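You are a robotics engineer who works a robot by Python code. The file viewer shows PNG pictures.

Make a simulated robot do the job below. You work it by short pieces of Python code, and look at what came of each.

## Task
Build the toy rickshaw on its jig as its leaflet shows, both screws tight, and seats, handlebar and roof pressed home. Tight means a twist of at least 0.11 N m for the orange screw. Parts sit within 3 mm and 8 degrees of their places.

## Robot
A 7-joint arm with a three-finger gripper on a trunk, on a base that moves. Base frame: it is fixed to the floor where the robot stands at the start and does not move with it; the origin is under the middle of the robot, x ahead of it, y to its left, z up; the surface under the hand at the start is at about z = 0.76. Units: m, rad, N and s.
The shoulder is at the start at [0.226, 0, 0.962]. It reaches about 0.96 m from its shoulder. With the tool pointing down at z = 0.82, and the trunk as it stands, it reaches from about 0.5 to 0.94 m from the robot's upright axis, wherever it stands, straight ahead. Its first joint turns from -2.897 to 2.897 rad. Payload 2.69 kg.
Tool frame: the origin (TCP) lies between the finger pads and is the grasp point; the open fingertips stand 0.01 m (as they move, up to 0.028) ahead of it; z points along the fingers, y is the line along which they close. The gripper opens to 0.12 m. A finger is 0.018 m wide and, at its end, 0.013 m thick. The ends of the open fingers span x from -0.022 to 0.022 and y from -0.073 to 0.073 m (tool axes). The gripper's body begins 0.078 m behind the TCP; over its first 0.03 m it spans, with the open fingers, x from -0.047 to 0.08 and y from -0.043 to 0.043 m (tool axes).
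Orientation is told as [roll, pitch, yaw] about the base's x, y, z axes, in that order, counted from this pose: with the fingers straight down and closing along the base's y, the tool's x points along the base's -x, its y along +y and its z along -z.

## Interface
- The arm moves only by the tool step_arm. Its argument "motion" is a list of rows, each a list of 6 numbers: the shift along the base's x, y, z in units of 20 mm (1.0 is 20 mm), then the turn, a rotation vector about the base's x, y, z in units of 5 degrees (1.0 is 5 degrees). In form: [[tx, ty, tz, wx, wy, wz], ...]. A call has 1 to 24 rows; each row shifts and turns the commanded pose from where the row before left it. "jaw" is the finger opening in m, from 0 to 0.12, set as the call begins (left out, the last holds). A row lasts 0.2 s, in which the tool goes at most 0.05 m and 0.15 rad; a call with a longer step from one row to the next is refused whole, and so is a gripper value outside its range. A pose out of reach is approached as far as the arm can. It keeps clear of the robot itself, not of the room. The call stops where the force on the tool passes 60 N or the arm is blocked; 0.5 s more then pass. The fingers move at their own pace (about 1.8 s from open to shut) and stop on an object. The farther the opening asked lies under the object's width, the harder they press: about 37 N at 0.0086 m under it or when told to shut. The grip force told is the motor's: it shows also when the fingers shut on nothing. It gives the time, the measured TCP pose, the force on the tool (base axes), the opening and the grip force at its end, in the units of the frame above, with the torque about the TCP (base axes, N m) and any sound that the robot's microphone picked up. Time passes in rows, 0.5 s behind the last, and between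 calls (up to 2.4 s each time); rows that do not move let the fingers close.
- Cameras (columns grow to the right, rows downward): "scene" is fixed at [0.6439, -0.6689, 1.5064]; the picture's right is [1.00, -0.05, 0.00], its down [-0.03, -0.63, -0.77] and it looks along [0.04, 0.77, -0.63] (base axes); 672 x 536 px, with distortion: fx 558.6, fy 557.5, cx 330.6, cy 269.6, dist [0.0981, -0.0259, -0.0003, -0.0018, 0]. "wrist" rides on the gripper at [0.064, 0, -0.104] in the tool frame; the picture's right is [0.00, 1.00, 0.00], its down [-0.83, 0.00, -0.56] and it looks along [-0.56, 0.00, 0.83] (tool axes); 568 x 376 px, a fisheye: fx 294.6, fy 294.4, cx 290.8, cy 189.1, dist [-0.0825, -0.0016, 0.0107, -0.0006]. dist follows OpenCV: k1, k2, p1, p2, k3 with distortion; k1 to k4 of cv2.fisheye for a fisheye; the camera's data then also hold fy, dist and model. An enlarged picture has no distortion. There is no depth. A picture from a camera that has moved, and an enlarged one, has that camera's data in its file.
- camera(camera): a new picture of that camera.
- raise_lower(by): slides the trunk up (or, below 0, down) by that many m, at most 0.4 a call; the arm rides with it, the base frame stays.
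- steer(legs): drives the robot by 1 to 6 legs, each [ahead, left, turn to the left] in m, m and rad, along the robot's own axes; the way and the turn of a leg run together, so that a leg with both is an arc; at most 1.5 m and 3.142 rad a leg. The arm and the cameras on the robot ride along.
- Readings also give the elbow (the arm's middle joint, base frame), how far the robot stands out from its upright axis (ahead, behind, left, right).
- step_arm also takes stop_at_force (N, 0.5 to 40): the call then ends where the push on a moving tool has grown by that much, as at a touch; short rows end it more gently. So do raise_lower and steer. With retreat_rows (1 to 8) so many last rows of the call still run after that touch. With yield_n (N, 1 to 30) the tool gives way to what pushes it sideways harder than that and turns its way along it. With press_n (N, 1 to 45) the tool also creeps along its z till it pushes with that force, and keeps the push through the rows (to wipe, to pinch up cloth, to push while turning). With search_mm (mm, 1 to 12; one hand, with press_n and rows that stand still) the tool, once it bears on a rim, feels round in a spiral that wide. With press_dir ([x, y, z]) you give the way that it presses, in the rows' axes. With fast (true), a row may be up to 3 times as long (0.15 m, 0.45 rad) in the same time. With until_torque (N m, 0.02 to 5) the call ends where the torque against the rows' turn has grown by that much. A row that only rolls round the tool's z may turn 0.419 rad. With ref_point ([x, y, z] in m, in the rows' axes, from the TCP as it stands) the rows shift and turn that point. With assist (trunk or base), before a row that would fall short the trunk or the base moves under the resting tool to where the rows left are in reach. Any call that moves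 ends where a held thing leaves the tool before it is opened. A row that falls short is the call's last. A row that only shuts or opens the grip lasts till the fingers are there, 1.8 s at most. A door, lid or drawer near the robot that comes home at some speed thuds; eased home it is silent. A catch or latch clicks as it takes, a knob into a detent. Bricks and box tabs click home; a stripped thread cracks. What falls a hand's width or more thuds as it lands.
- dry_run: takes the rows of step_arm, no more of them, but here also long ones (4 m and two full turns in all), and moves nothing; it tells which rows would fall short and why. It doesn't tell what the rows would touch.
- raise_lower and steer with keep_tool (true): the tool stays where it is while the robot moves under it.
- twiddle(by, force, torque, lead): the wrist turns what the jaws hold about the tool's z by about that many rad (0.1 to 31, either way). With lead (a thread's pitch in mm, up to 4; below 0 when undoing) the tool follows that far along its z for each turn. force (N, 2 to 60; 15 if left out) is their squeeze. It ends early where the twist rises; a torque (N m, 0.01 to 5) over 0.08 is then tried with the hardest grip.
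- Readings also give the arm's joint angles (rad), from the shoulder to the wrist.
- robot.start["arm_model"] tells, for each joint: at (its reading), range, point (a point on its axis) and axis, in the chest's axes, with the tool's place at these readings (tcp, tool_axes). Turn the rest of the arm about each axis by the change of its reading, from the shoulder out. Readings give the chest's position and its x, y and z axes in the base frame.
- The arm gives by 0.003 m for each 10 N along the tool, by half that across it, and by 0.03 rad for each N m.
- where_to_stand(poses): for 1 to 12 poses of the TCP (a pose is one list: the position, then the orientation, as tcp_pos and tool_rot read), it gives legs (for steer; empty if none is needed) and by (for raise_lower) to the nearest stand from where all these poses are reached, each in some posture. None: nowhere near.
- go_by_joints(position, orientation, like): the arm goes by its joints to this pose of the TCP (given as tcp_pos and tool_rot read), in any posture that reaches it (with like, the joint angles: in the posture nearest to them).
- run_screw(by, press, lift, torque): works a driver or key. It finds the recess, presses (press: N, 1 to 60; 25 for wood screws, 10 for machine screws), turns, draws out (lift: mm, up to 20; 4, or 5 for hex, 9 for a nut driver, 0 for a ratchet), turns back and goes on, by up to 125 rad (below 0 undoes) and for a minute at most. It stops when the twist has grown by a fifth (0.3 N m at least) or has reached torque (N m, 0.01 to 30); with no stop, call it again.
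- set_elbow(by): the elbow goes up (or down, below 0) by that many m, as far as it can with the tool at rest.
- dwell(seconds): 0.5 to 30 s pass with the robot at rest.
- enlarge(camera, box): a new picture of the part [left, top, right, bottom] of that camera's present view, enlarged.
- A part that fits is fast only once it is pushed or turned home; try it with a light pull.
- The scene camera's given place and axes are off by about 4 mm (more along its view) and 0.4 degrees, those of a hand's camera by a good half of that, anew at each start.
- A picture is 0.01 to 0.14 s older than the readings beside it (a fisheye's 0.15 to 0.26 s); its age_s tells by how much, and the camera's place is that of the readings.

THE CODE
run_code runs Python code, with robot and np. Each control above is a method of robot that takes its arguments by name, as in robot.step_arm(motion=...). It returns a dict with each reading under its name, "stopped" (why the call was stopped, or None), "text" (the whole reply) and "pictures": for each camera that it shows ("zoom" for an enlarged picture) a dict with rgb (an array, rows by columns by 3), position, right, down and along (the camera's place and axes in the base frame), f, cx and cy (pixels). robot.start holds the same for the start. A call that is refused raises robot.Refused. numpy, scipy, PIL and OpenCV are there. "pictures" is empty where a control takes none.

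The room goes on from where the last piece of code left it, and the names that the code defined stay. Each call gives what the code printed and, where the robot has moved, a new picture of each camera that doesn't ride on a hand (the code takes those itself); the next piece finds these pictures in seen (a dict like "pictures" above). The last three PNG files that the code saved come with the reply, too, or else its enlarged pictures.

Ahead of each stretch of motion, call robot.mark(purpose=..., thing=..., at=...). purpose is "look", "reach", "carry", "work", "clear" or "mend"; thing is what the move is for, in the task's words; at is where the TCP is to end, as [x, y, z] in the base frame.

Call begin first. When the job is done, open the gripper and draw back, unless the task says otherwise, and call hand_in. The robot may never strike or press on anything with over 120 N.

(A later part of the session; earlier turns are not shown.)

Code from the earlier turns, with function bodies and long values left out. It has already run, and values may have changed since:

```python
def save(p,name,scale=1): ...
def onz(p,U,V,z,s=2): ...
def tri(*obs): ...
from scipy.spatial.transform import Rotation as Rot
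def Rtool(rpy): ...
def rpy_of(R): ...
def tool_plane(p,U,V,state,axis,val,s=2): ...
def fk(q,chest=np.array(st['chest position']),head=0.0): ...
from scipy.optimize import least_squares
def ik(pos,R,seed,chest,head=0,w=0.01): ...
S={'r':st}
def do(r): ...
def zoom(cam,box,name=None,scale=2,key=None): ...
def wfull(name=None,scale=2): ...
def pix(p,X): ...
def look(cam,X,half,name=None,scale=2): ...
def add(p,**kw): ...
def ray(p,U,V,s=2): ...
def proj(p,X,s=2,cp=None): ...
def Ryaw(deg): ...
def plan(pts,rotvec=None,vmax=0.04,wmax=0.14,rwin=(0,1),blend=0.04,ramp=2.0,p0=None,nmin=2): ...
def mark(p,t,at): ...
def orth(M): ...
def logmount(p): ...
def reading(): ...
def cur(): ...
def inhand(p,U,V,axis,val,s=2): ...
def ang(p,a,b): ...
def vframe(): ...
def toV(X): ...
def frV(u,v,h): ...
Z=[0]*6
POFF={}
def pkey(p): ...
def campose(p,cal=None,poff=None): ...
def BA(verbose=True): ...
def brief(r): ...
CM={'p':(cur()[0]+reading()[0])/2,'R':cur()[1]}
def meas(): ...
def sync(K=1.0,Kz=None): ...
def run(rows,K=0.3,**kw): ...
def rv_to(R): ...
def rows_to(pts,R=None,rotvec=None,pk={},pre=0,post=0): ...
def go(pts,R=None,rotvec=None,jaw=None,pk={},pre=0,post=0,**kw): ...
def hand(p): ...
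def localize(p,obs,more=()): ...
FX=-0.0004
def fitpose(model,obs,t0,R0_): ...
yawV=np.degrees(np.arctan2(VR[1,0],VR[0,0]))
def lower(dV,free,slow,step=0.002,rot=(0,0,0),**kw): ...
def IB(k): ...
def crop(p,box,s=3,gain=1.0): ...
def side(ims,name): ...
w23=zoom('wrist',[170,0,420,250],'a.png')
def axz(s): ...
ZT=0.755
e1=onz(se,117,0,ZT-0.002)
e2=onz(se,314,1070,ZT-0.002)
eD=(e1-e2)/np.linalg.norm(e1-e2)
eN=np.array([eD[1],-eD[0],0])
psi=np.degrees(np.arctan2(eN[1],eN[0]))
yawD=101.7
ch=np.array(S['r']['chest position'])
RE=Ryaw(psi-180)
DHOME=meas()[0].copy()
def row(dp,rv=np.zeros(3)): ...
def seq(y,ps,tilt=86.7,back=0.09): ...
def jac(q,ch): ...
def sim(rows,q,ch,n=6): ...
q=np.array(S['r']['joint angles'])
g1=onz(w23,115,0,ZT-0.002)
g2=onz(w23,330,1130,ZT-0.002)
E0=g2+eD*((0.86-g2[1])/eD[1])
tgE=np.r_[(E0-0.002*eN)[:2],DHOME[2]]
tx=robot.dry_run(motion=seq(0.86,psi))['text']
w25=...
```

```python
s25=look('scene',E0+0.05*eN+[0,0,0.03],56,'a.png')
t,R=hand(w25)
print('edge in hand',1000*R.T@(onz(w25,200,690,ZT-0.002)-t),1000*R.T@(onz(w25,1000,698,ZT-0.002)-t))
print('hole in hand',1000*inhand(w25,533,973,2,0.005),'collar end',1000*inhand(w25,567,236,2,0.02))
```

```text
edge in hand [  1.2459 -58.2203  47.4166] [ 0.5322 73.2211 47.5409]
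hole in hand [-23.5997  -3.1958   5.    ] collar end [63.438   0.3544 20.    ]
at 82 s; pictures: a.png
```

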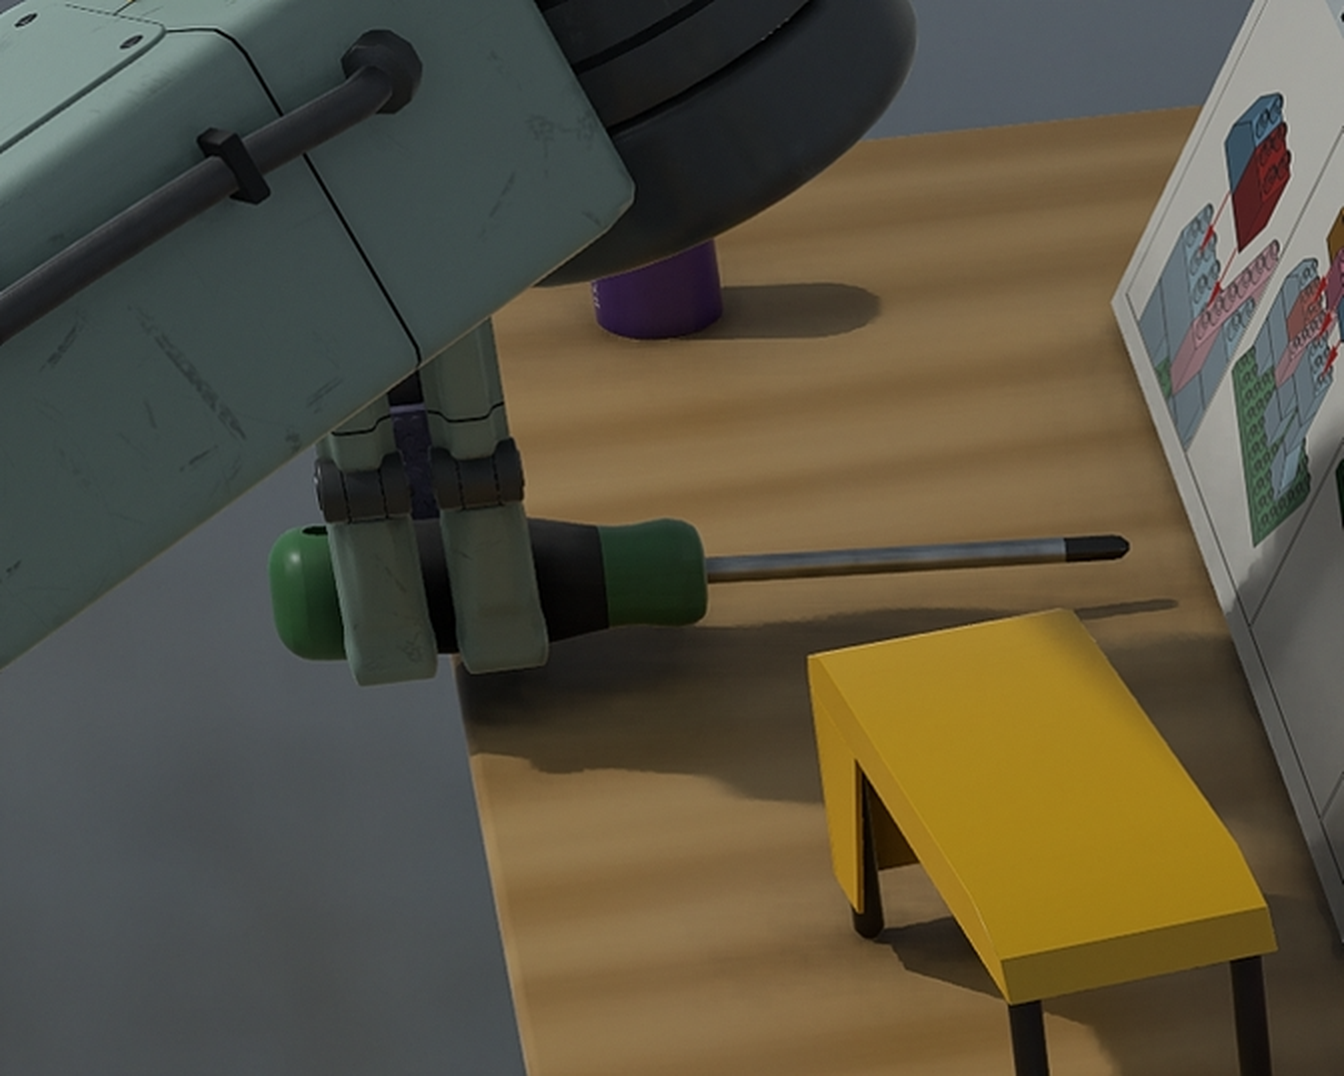

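```python
lower((0,0),0.005,0.008,stop_at_force=3)
print(meas()[0],DHOME)
mark('clear','screwdriver',meas()[0])
run([Z,Z],jaw=0.052)
s26=look('scene',E0+0.05*eN+[0,0,0.03],56,'a.png'); w26=zoom('wrist',[170,0,420,250],'b.png')
```

```text
t=83.3 | tcp_pos=[0.3323 0.8588 0.7917] | tool_rot=[   0.11    0.11 -167.65] | force=[ 0.  -0.4  0. ] | moment=[0.01 0.06 0.02] | finger_gap=0.0331 | grip_force=22.0 | joint angles=[-0.574  1.88  -1.751  1.464 -1.243  1.435  1.773]
   >> ["stopped in row 5: the force on the tool changed by as much as was asked; the commanded pose now lies on the row's line, as far along as the tool got"]
[0.3322 0.8589 0.7915] [0.4148 0.8039 0.7916]
t=84.2 | tcp_pos=[0.3323 0.8587 0.7916] | tool_rot=[   0.11    0.11 -167.65] | force=[-0.1  0.2  0.7] | moment=[0.01 0.01 0.02] | finger_gap=0.0517 | grip_force=0.1 | joint angles=[-0.574  1.88  -1.751  1.464 -1.243  1.435  1.773]
   >> ['mean force: [0.1, -0.05, -0.03]']
at 84 s; pictures: scene, a.png, b.png
```

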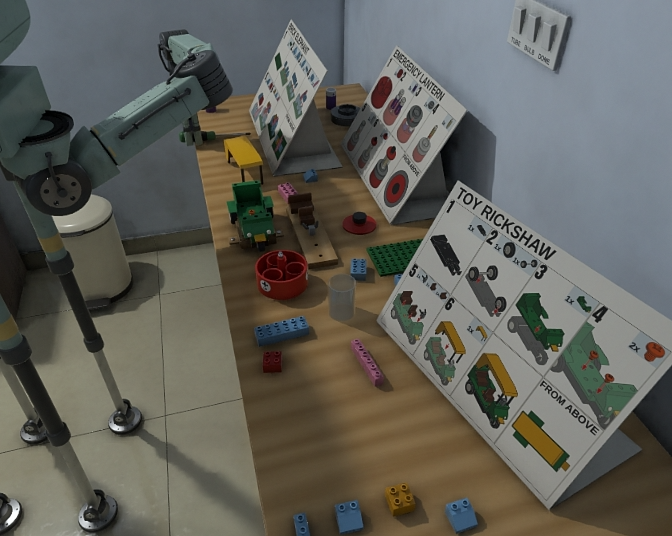

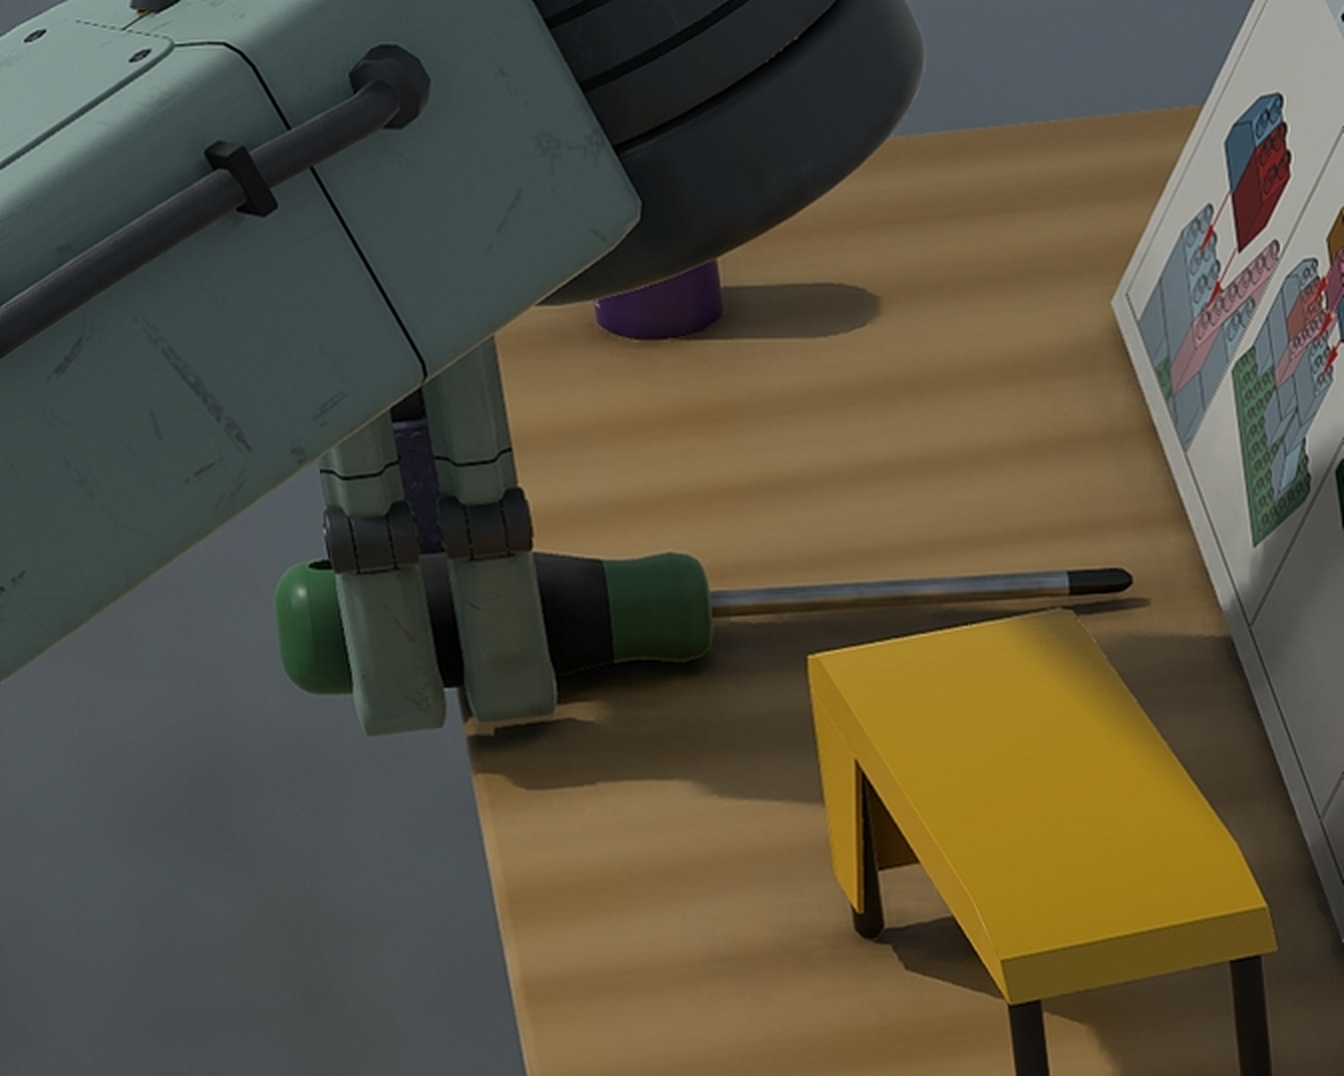

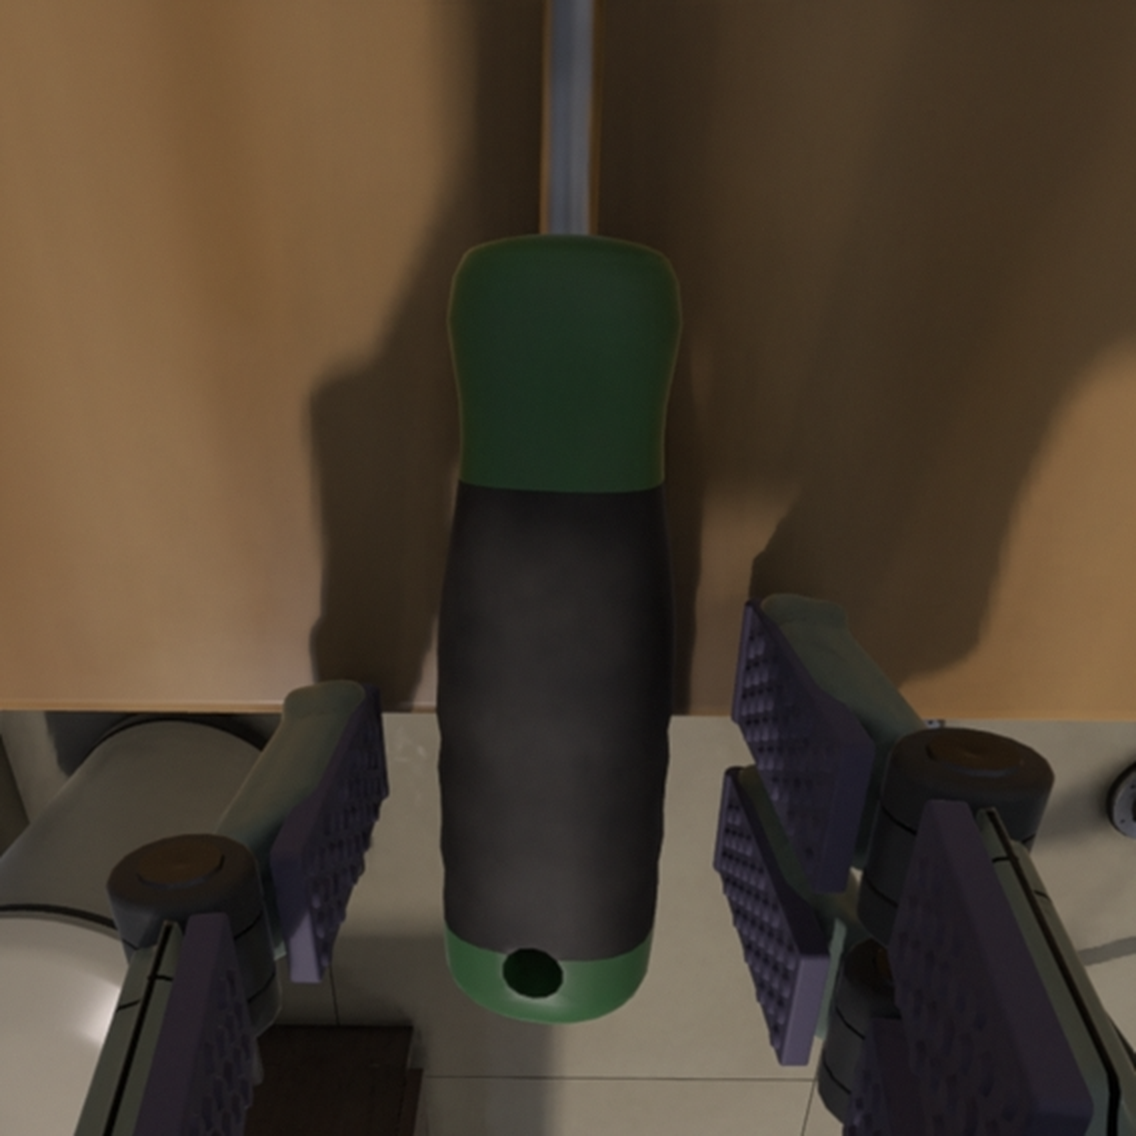

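```python
def plane(p,a,b):
    o,d1=ray(p,*a); _,d2=ray(p,*b); n=np.cross(d1,d2); return o,n/np.linalg.norm(n)
def onplane(p,U,V,pl):
    o,d=ray(p,U,V); return o+d*((pl[0]-o)@pl[1])/(d@pl[1])
pl=plane(w26,(574,0),(549,1000))
Atip=onplane(s26,1132,579.5,pl); Acol=onplane(s26,712,603,pl); Abut=onplane(s26,279,627,pl)
aD=(Atip-Abut)/np.linalg.norm(Atip-Abut); print(Abut,Acol,Atip,np.linalg.norm(Atip-Abut),np.degrees(np.arcsin(aD[2])),np.degrees(np.arctan2(aD[1],aD[0])),'overhang',(E0-Abut)@eN)
DTOP=(hand(w26)[0].copy(),hand(w26)[1].copy())
yH=np.cross(aD,[0,0,1.]); yH/=np.linalg.norm(yH); RH=np.array([np.cross(yH,aD),yH,aD]).T
Fend=Abut+aD*((E0-0.0025*eN-Abut)@eN)/(aD@eN)
def arc_rows(F1,R1,ref,wmax=0.13,bulge=np.zeros(3),ramp=2):
    p0,R0_=CM['p'],CM['R']; F0=p0+R0_@ref; rv=Rot.from_matrix(R1@R0_.T).as_rotvec()
    n=2
    while True:
        k=np.arange(n); v=np.minimum(1,np.minimum((k+1)/(ramp+1),(n-k)/(ramp+1)))
        if v.sum()>=np.linalg.norm(rv)/wmax: break
        n+=1
    c=np.r_[0,np.cumsum(v)]/v.sum()
    Pp=np.array([F0+(F1-F0)*s+bulge*np.sin(np.pi*s)-Rot.from_rotvec(rv*s).as_matrix()@R0_@ref for s in c])
    return np.c_[np.diff(Pp,axis=0)/0.02,np.diff(c)[:,None]*rv/np.radians(5)]
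CM['p'],CM['R']=hand(w26)
ref=np.array([FX,0.0003,0.033])
rows=np.r_[arc_rows(Fend-0.005*aD,RH,ref,bulge=np.array([0,0,0.004])-0.003*eN),np.zeros((2,6))]
tx=robot.dry_run(motion=rows.tolist())['text']; print(len(rows),tx)
if 'every row' in tx:
    mark('reach','screwdriver',Fend-RH@ref)
    r=run(rows); print(r['elbow'],CM['p'],meas()[0])
    s27=look('scene',E0+0.03*eN+[0,0,0.02],56,'a.png'); w27=zoom('wrist',[170,0,420,250],'b.png')
```

```text
[0.296  0.8518 0.7732] [0.3958 0.8722 0.7666] [0.4956 0.8927 0.7601] 0.20418584398440479 -3.669735516033539 11.585526926693984 overhang 0.038903358674148604
16 every row is in reach
t=87.5 | tcp_pos=[0.2973 0.8522 0.7736] | tool_rot=[  -7.16   86.34 -175.5 ] | force=[-0.1 -0.8  0.2] | moment=[-0.01 -0.01 -0.01] | finger_gap=0.0517 | grip_force=0.0 | joint angles=[-1.271  1.89  -2.447  1.639 -2.042  2.009  2.613]
   >> ['mean force: [-0.08, 0.23, -0.21]']
[0.2576, 0.6438, 1.05] [0.295  0.8519 0.7735] [0.2963 0.8523 0.7733]
at 88 s; pictures: scene, a.png, b.png
```

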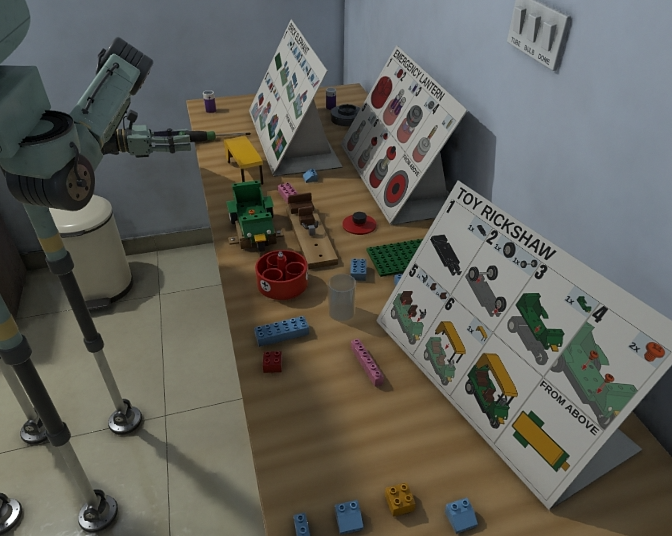

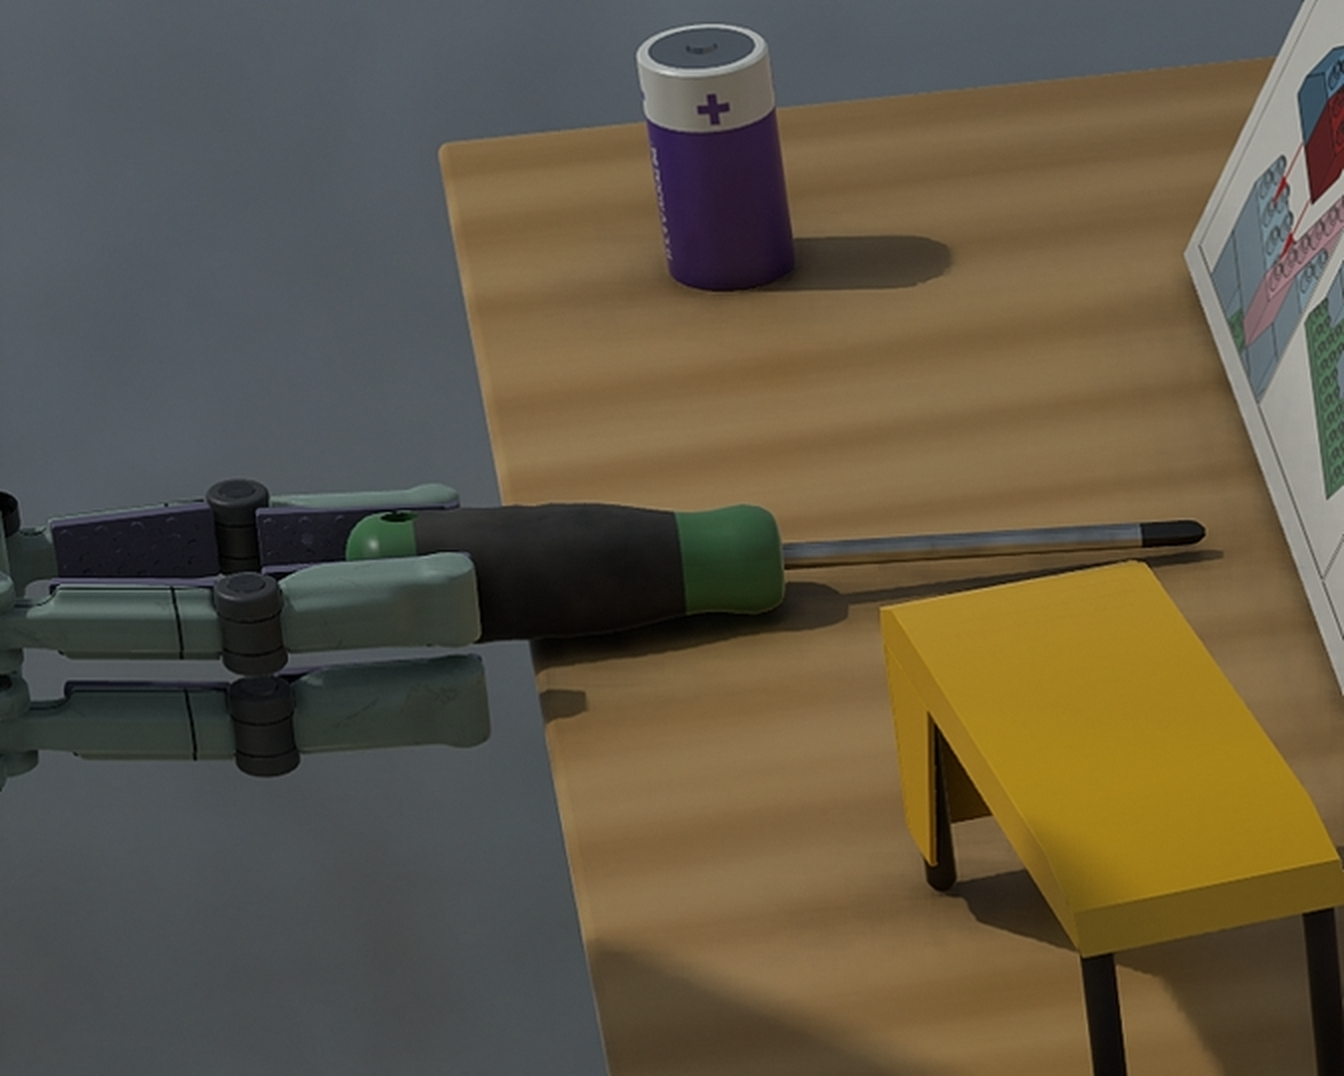

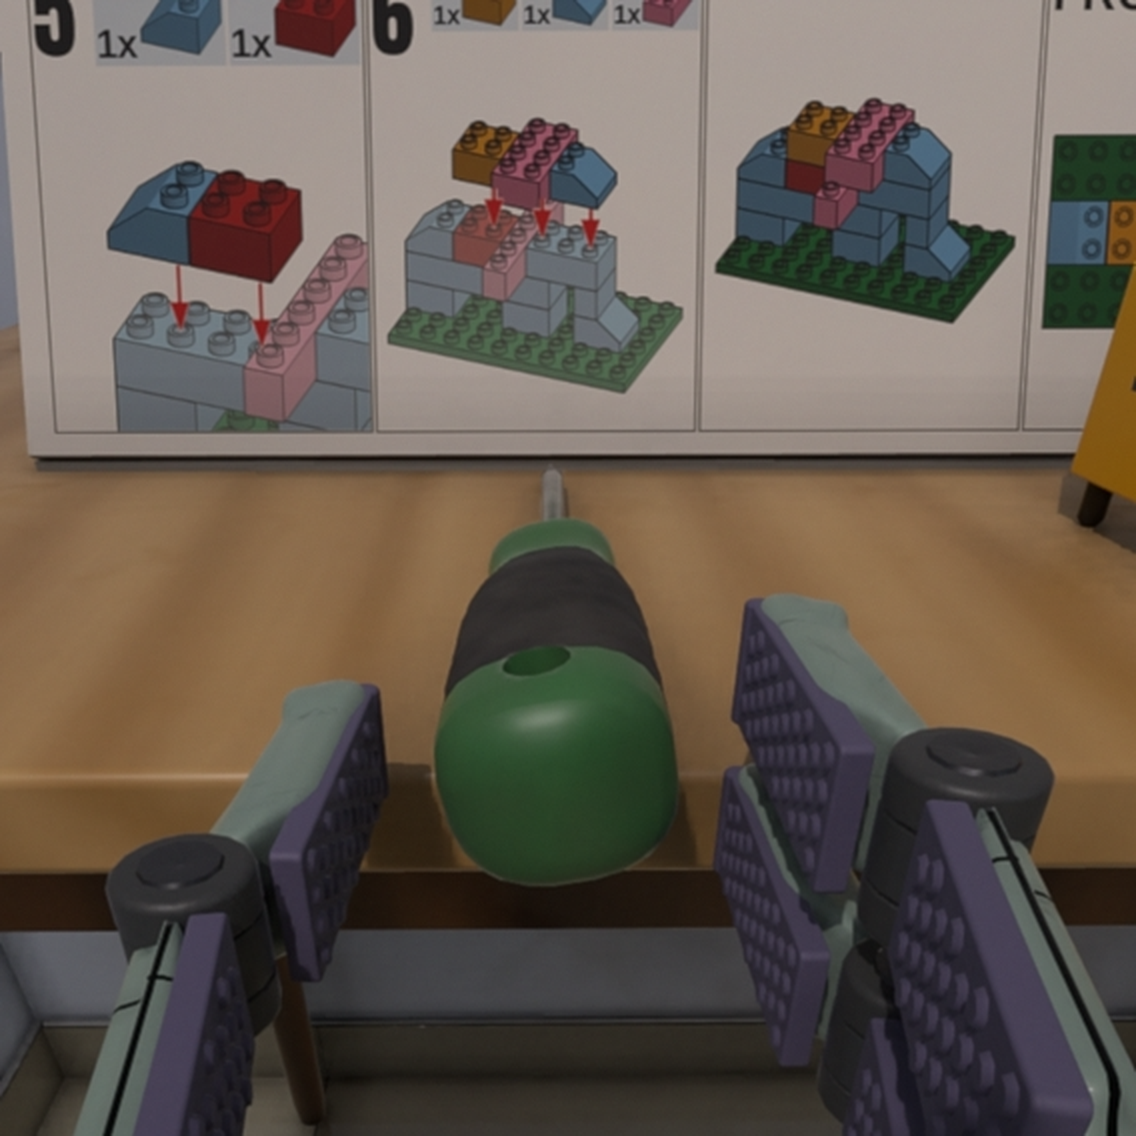

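```python
t,R=hand(w27)
X,e=tri((w27,553,467),(s27,1205,532)); print('tip',X,e,1000*R.T@(X-t))
X,e=tri((w27,536,660),(s27,397,517)); print('hole',X,e,1000*R.T@(X-t), tri((w26,533,973),(s27,397,517)))
print('butt',1000*R.T@(Abut-t),'tip',1000*R.T@(Atip-t))
print('edge',1000*R.T@(onz(w27,100,777,ZT-0.0005)-t),1000*R.T@(onz(w27,1100,774,ZT-0.0005)-t))
X,e=tri((w27,973,752),(s27,246,584)); print('knuckle',1000*R.T@(X-t),e)
X,e=tri((w27,181,861),(s27,236,489)); print('thumb knuckle',1000*R.T@(X-t),e)
o,d1=ray(w27,435,755); _,d2=ray(w27,678,775); dm=(d1+d2)/np.linalg.norm(d1+d2); print('butt centre by width',1000*R.T@(o+dm*0.0165/np.sin(np.arccos(d1@d2)/2)-t))
```

```text
tip [0.4963 0.8926 0.7634] [3.1, 3.1] [  3.4756   1.7385 205.1883]
hole [0.3093 0.8571 0.789 ] [2.6, 2.6] [16.8631 -1.8058 13.6362] (array([0.3083, 0.857 , 0.7862]), [0.0, 0.0])
butt [0.2015 0.7986 0.5187] tip [  0.1651   1.5603 204.7031]
edge [-16.0607 -79.8137  49.7981] [-14.5009  95.6389  49.8711]
knuckle [ 21.551   39.3164 -22.0002] [2.7, 2.7]
thumb knuckle [  9.7262 -36.7283 -22.5859] [2.5, 2.5]
butt centre by width [ 3.48   -0.08   16.4535]
at 88 s; pictures: none, as the robot has not moved
```

```python
k=pkey(w27); Xh=np.array([0.3083,0.857,0.7862])
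def f(e):
    POFF[k]=e
    r=[e/np.array([.004]*3+[.003]*3),(proj(w27,Atip)-(553,467))/2,(proj(w27,Xh)-(536,660))/2]
    for a,b in [((973,752),(246,584)),((181,861),(236,489))]:
        o1,d1=ray(w27,*a); o2,d2=ray(s27,*b); n=np.cross(d1,d2); r.append([(o1-o2)@n/np.linalg.norm(n)/0.0003])
    return np.concatenate(r)
s=least_squares(f,np.zeros(6),x_scale=1e-3); POFF[k]=s.x; print(1000*s.x,np.round(s.fun[6:],1))
t,R=hand(w27); print(t)
for n,a,b in [('tip',(553,467),(1205,532)),('hole',(536,660),(397,517)),('kn',(973,752),(246,584)),('th',(181,861),(236,489))]:
    X,e=tri((w27,*a),(s27,*b)); print(n,1000*R.T@(X-t),e)
print('butt',1000*R.T@(Abut-t),'tip',1000*R.T@(Atip-t))
print('edge',1000*R.T@(onz(w27,100,777,ZT-0.0005)-t),1000*R.T@(E0-t))
print('leaflet corner',tri((w27,30,457),(s27,1186,256)),'roof leg',tri((w27,1088,527),(s27,941,887)))
```

```text
[-2.5109 -1.3858 -4.272  -2.9728  0.0402  1.3189] [ 0.   0.8  0.1 -0.2  0.5 -0.6]
[0.2926 0.851  0.7684]
tip [  5.6799   0.5905 207.5224] [0.3, 0.3]
hole [18.7962 -2.8757 15.4017] [0.0, 0.0]
kn [ 23.6916  38.207  -20.8352] [0.1, 0.1]
th [ 11.4764 -38.0666 -20.9439] [0.1, 0.1]
butt [ 4.9498 -0.1036  3.1575] tip [  5.5204   0.4984 207.3416]
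edge [-11.9127 -75.7549  41.8235] [-10.5739  -0.2614  43.1857]
leaflet corner (array([0.482 , 1.0583, 0.7592]), [0.1, 0.1]) roof leg (array([0.4464, 0.749 , 0.7551]), [12.3, 12.3])
at 88 s; pictures: none, as the robot has not moved
```

```python
d=R@np.array([0.0051,-0.0004,0.0078])
mark('reach','screwdriver',meas()[0]+d)
run([row(d/2),row(d/2)],stop_at_force=3)
run([Z,Z,Z],jaw=0.0)
DBEH=(CM['p'].copy(),CM['R'].copy()); print(DBEH[0],meas()[0])
s28=look('scene',E0+0.03*eN+[0,0,0.02],56,'a.png'); w28=zoom('wrist',[170,0,420,250],'b.png')
```

```text
t=88.3 | tcp_pos=[0.3026 0.8512 0.7796] | tool_rot=[  -5.56   86.23 -173.72] | force=[ 0.3 -0.1 -0.1] | moment=[ 0.02  0.02 -0.03] | finger_gap=0.0517 | grip_force=0.2 | joint angles=[-1.255  1.906 -2.445  1.651 -2.046  2.     2.604]
t=89.7 | tcp_pos=[0.3024 0.8513 0.7796] | tool_rot=[  -5.56   86.17 -173.78] | force=[ 0.2  1.1 -0.4] | moment=[-0.03 -0.03 -0.01] | finger_gap=0.0336 | grip_force=36.3 | joint angles=[-1.255  1.906 -2.445  1.651 -2.046  2.     2.604]
   >> ['mean force: [-0.22, -0.1, 0.24]']
[0.303  0.8527 0.7786] [0.3031 0.8516 0.7791]
at 90 s; pictures: scene, a.png, b.png
```

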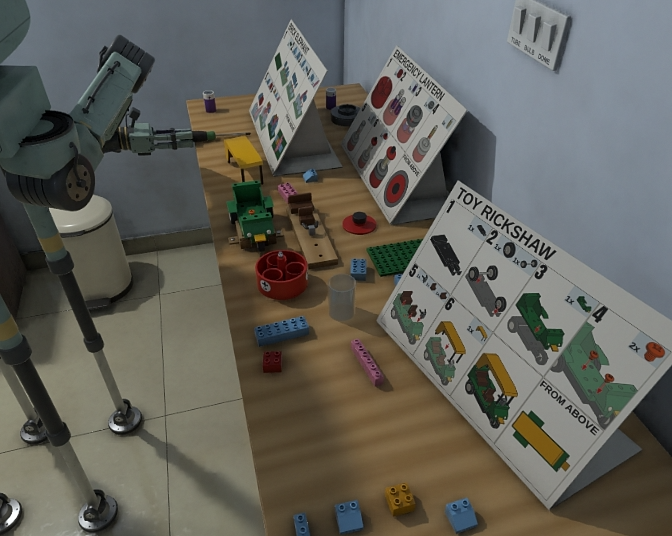

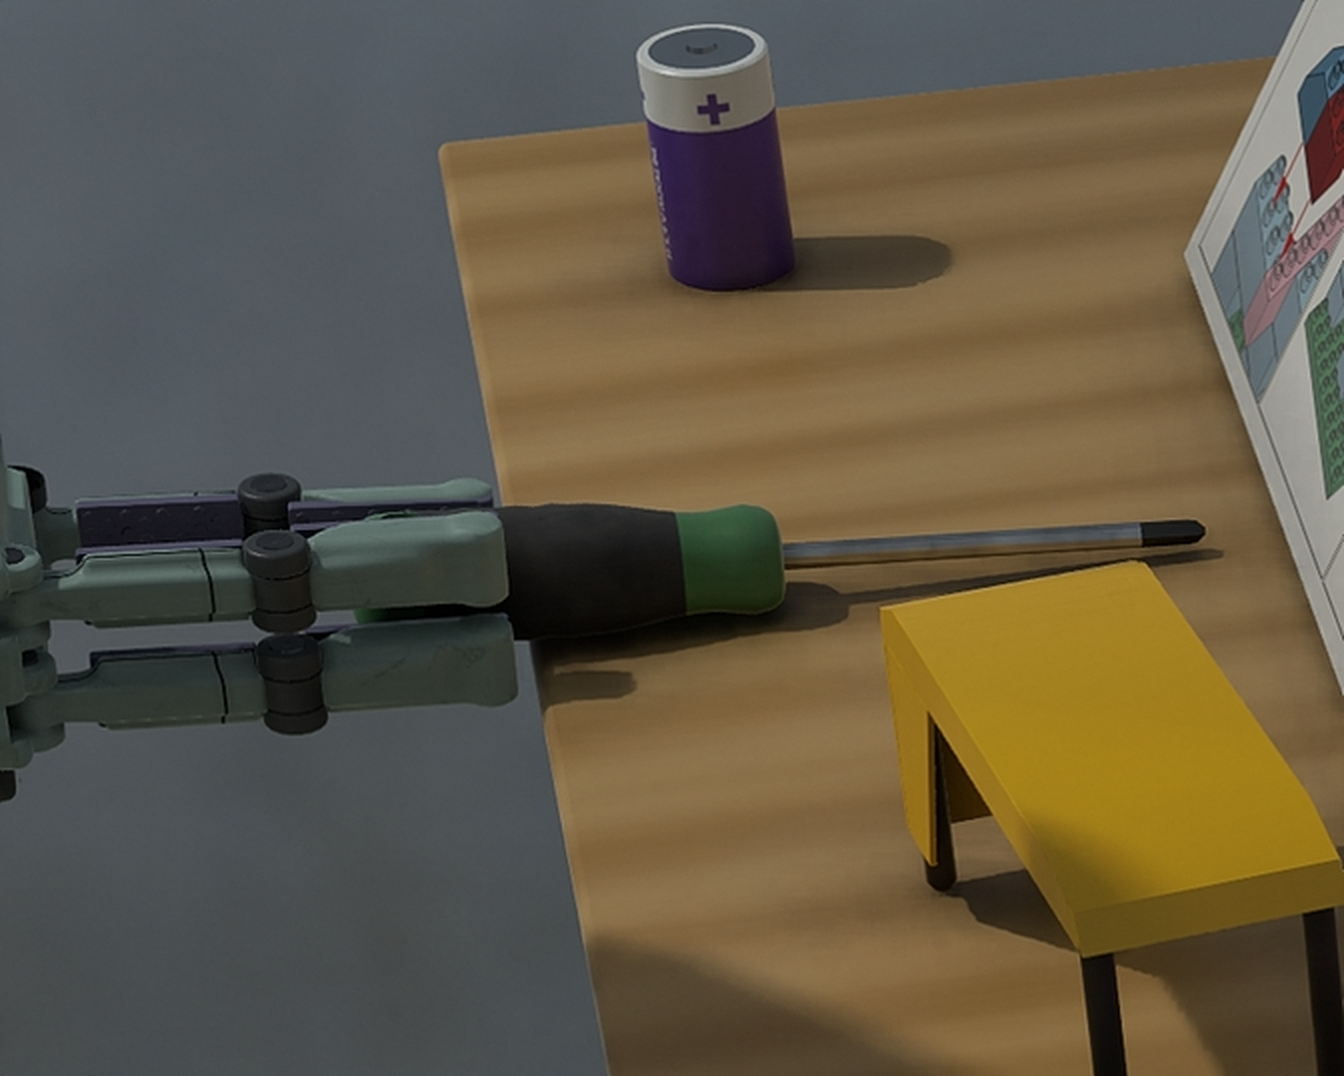

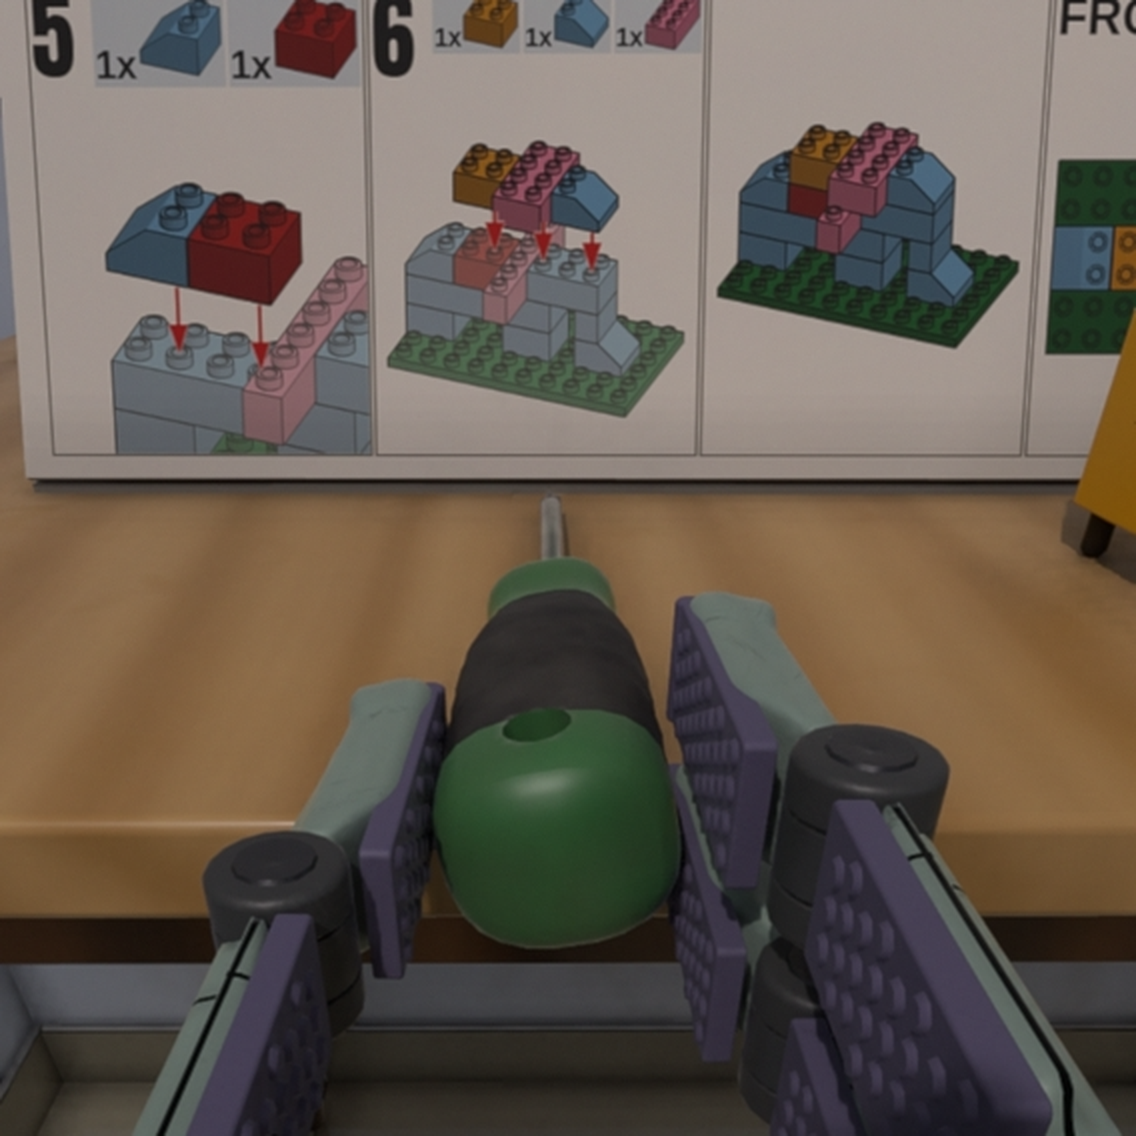

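```python
from scipy.interpolate import PchipInterpolator
def curve_rows(fun,vmax=0.04,wmax=0.13,ramp=2,N=300):
    """fun(s)->(tcp,R), s in 0..1; rows evenly paced with soft ends"""
    ss=np.linspace(0,1,N); PR=[fun(s) for s in ss]
    c=np.r_[0,np.cumsum([max(np.linalg.norm(b[0]-a[0])/vmax,np.linalg.norm(Rot.from_matrix(b[1]@a[1].T).as_rotvec())/wmax)+1e-9 for a,b in zip(PR,PR[1:])])]
    n=2
    while True:
        k=np.arange(n); v=np.minimum(1,np.minimum((k+1)/(ramp+1),(n-k)/(ramp+1)))
        if v.sum()>=c[-1]: break
        n+=1
    Q=[fun(s) for s in np.interp(np.r_[0,np.cumsum(v)]/v.sum()*c[-1],c,ss)]
    return np.array([row(b[0]-a[0],Rot.from_matrix(b[1]@a[1].T).as_rotvec()) for a,b in zip(Q,Q[1:])]),Q
TIP=np.array([0,0,0.200])
pS,RS=CM['p'].copy(),CM['R'].copy()
Rv_=Ryaw(-168.4); rvp=Rot.from_matrix(Rv_@RS.T).as_rotvec(); dy=np.radians(yawV+168.4)
tg=frV(-51.1,-0.2,12.5+18)+[0,0,0.200]
sk=[0,0.1,0.3,0.55,0.85,1.0]
PP=PchipInterpolator(sk,np.array([pS,pS+[0,0,0.045],[0.32,0.80,0.965],[0.41,0.63,1.055],[tg[0]-0.004,tg[1]+0.002,1.065],tg]))
PA=PchipInterpolator(sk,[0,0.0,0.38,0.85,1,1]); PY=PchipInterpolator(sk,[0,0,0.05,0.4,1,1])
def fun(s): return PP(s),Rot.from_rotvec([0,0,dy*PY(s)]).as_matrix()@Rot.from_rotvec(rvp*PA(s)).as_matrix()@RS
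rows,Q=curve_rows(fun,vmax=0.045,wmax=0.14)
for p_,R_ in Q: tp=p_+R_@TIP; print(np.round(p_,3),'tip',np.round(tp,3),"X'",round(tp@eN,3))
print(len(rows),robot.dry_run(motion=rows[:24].tolist())['text'])
```

```text
[0.303 0.853 0.779] tip [0.498 0.893 0.766] X' 0.672
[0.303 0.853 0.794] tip [0.498 0.893 0.781] X' 0.672
[0.303 0.853 0.823] tip [0.498 0.893 0.81 ] X' 0.672
[0.305 0.845 0.867] tip [0.498 0.887 0.834] X' 0.67
[0.309 0.834 0.901] tip [0.495 0.877 0.841] X' 0.665
[0.313 0.821 0.929] tip [0.488 0.866 0.844] X' 0.656
[0.317 0.807 0.955] tip [0.479 0.852 0.845] X' 0.644
[0.324 0.789 0.977] tip [0.469 0.835 0.846] X' 0.631
[0.335 0.767 0.996] tip [0.46  0.815 0.847] X' 0.618
[0.348 0.744 1.012] tip [0.452 0.793 0.849] X' 0.605
[0.361 0.719 1.027] tip [0.445 0.766 0.851] X' 0.593
[0.376 0.692 1.039] tip [0.439 0.736 0.854] X' 0.582
[0.392 0.663 1.049] tip [0.437 0.702 0.858] X' 0.573
[0.41  0.63  1.055] tip [0.44  0.664 0.86 ] X' 0.567
[0.427 0.597 1.057] tip [0.447 0.626 0.861] X' 0.566
[0.443 0.565 1.059] tip [0.455 0.59  0.861] X' 0.567
[0.459 0.534 1.061] tip [0.466 0.554 0.862] X' 0.57
[0.474 0.503 1.062] tip [0.477 0.518 0.863] X' 0.574
[0.489 0.473 1.063] tip [0.49  0.482 0.863] X' 0.579
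[0.505 0.442 1.064] tip [0.504 0.447 0.864] X' 0.586
[0.522 0.412 1.065] tip [0.522 0.412 0.865] X' 0.595
[0.526 0.41  1.036] tip [0.526 0.41  0.836] X' 0.599
[0.526 0.409 1.021] tip [0.526 0.409 0.821] X' 0.599
22 every row is in reach
at 90 s; pictures: scene
```

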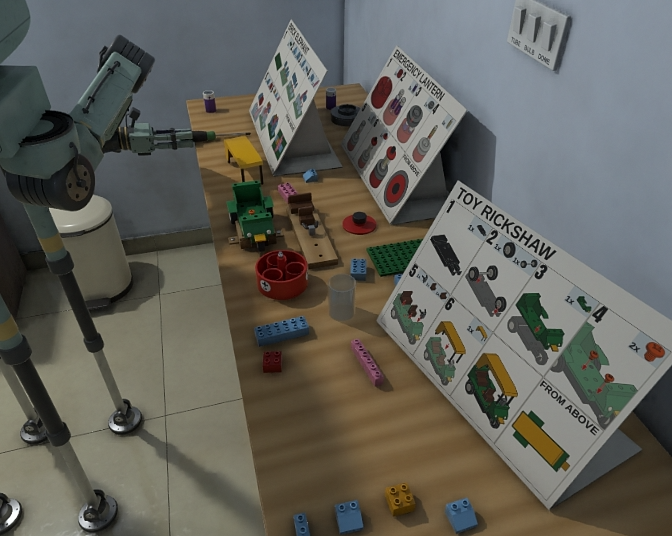

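```python
PP=PchipInterpolator(sk,np.array([pS,pS+[0,0,0.045],[0.32,0.80,0.97],[0.41,0.63,1.065],[tg[0]-0.004,tg[1]+0.002,1.07],tg]))
rows,Q=curve_rows(fun,vmax=0.046,wmax=0.143); rows=np.r_[rows,np.zeros((2,6))][:24]
tx=robot.dry_run(motion=rows.tolist())['text']; print(len(rows),tx)
if 'every row' in tx:
    mark('carry','screwdriver',tg)
    r=run(rows); print(meas()[0],tg)
    s29=look('scene',frV(-30,0,45),56,'a.png'); w29=zoom('wrist',[235,20,355,140],'b.png')
```

```text
24 every row is in reach
t=94.7 | tcp_pos=[0.5258 0.4099 1.0218] | tool_rot=[  0.29   0.11 -78.21] | force=[ 0.3  0.  -1.9] | moment=[ 0.    0.   -0.01] | finger_gap=0.0336 | grip_force=36.8 | joint angles=[ 0.768  1.927 -0.979  1.925 -0.997  1.944 -0.398]
   >> ['mean force: [-0.25, 0.12, -1.01]']
[0.5258 0.4102 1.0211] [0.526  0.4094 1.0212]
at 95 s; pictures: scene, a.png, b.png
```

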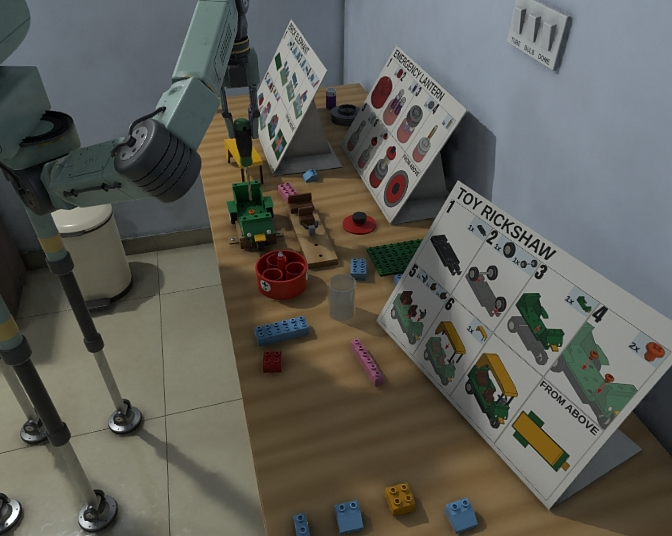

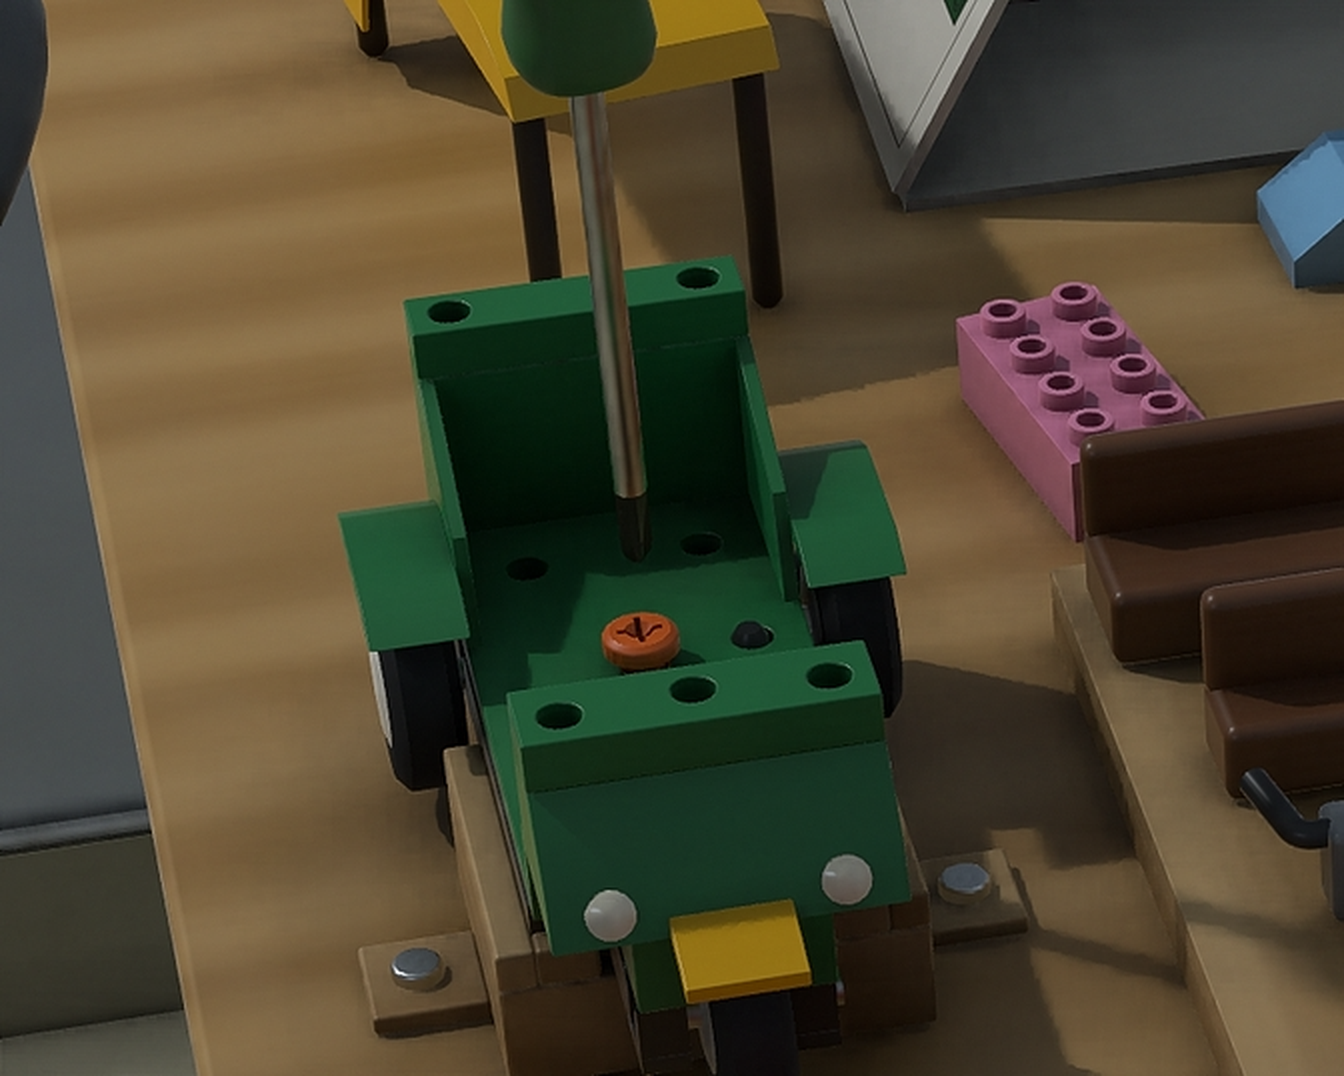

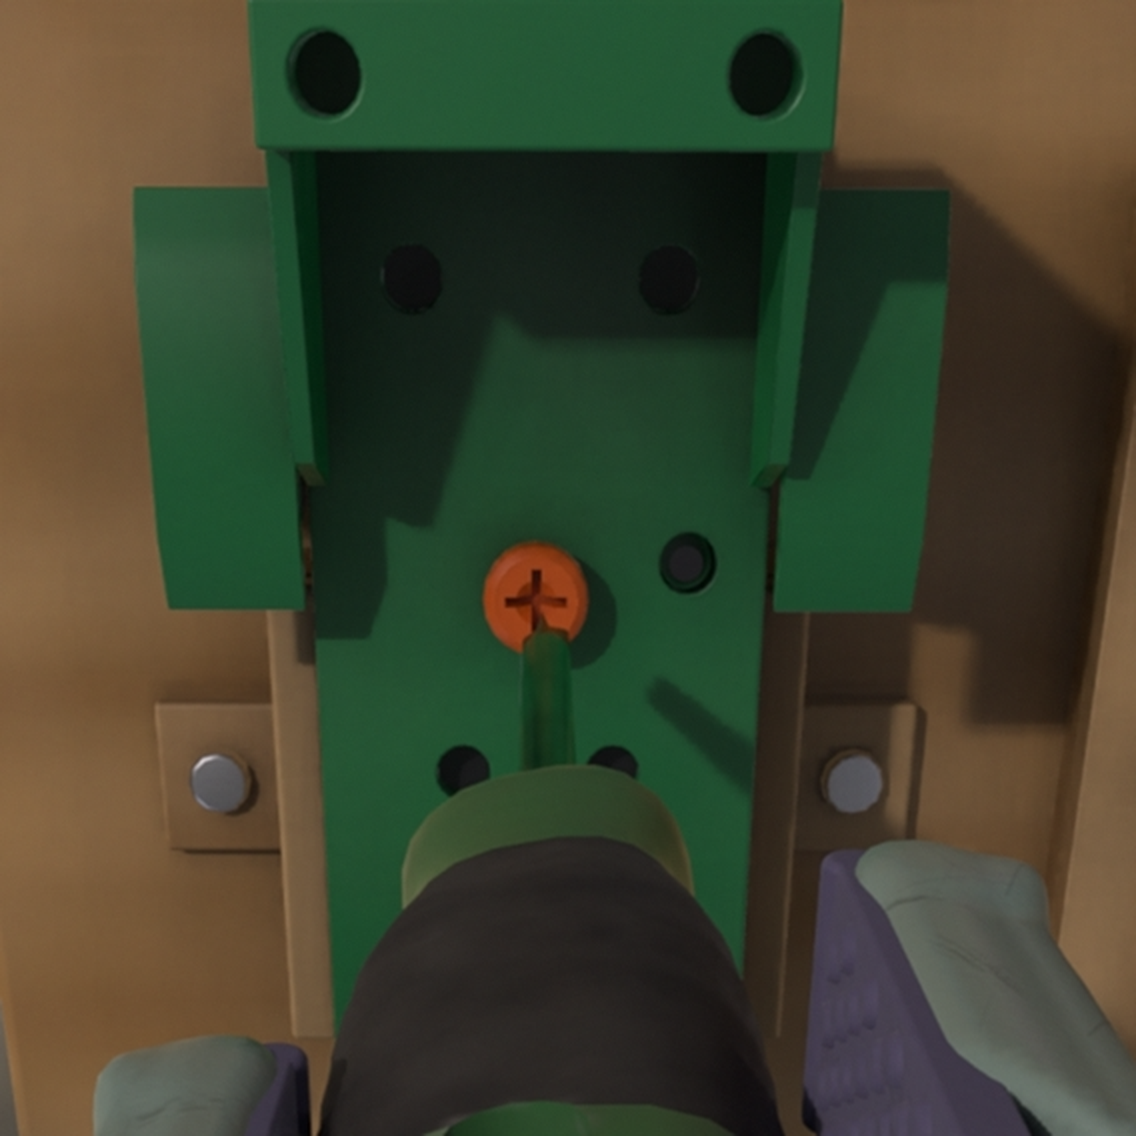

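```python
localize(w29,[('bolt',(217,784)),('tab',(157,703)),('tab2',(168,848)),(IB('bRp'),(324,74)),(IB('bRm'),(766,76)),(IB('bb2'),(411,279)),(IB('bb1'),(670,280)),(IB('bpR'),(688,564))])
t,R=hand(w29)
Xs,e=tri((w29,536,601),(s29,639,629)); print('screw',toV(Xs),e)
Xt,e=tri((w29,546,632),(s29,638,560)); print('tip',toV(Xt),e,1000*R.T@(Xt-t),np.degrees(rpy_of(R)))
```

```text
offset [-0.18  0.3   0.35 -1.83  0.78 -1.63] res px [ 1.3  1.7 -1.2  2.7  0.6 -0.3  1.2 -1.  -1.4 -0.5  2.7 -0.9 -2.8 -0.6 -0.2 -0.1]
screw [-51.1  -0.5  12.4] [0.1, 0.1]
tip [-50.4   0.7  28. ] [0.2, 0.2] [ -1.8454   0.0382 202.1305] [  0.265   -0.0566 -78.0214]
at 95 s; pictures: none, as the robot has not moved
```

```python
d=Xs-Xt+[0,0,0.0055]
mark('work','orange screw',meas()[0]+d-[0,0,0.012])
run([row(d*0.6),row(d*0.4)])
r=do(robot.run_screw(by=25,press=10,torque=0.16)); print(r['text']); sync(1)
s30=look('scene',frV(-30,0,45),56,'a.png'); w30=zoom('wrist',[235,20,355,140],'b.png')
```

```text
t=95.5 | tcp_pos=[0.5248 0.4102 1.011 ] | tool_rot=[  0.29   0.11 -78.21] | force=[-0.3  0.1 -0.4] | moment=[-0.01 -0.01  0.  ] | finger_gap=0.0336 | grip_force=37.1 | joint angles=[ 0.81   1.965 -1.021  1.955 -0.977  1.876 -0.424]
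Traceback (most recent call last):
  File "code70", line 5, in <module>
    r=do(robot.run_screw(by=25,press=10,torque=0.16)); print(r['text']); sync(1)
         ~~~~~~~~~~~~~~~^^^^^^^^^^^^^^^^^^^^^^^^^^^^
Refused: null is not a number from 0 to 20
at 96 s; pictures: scene
```

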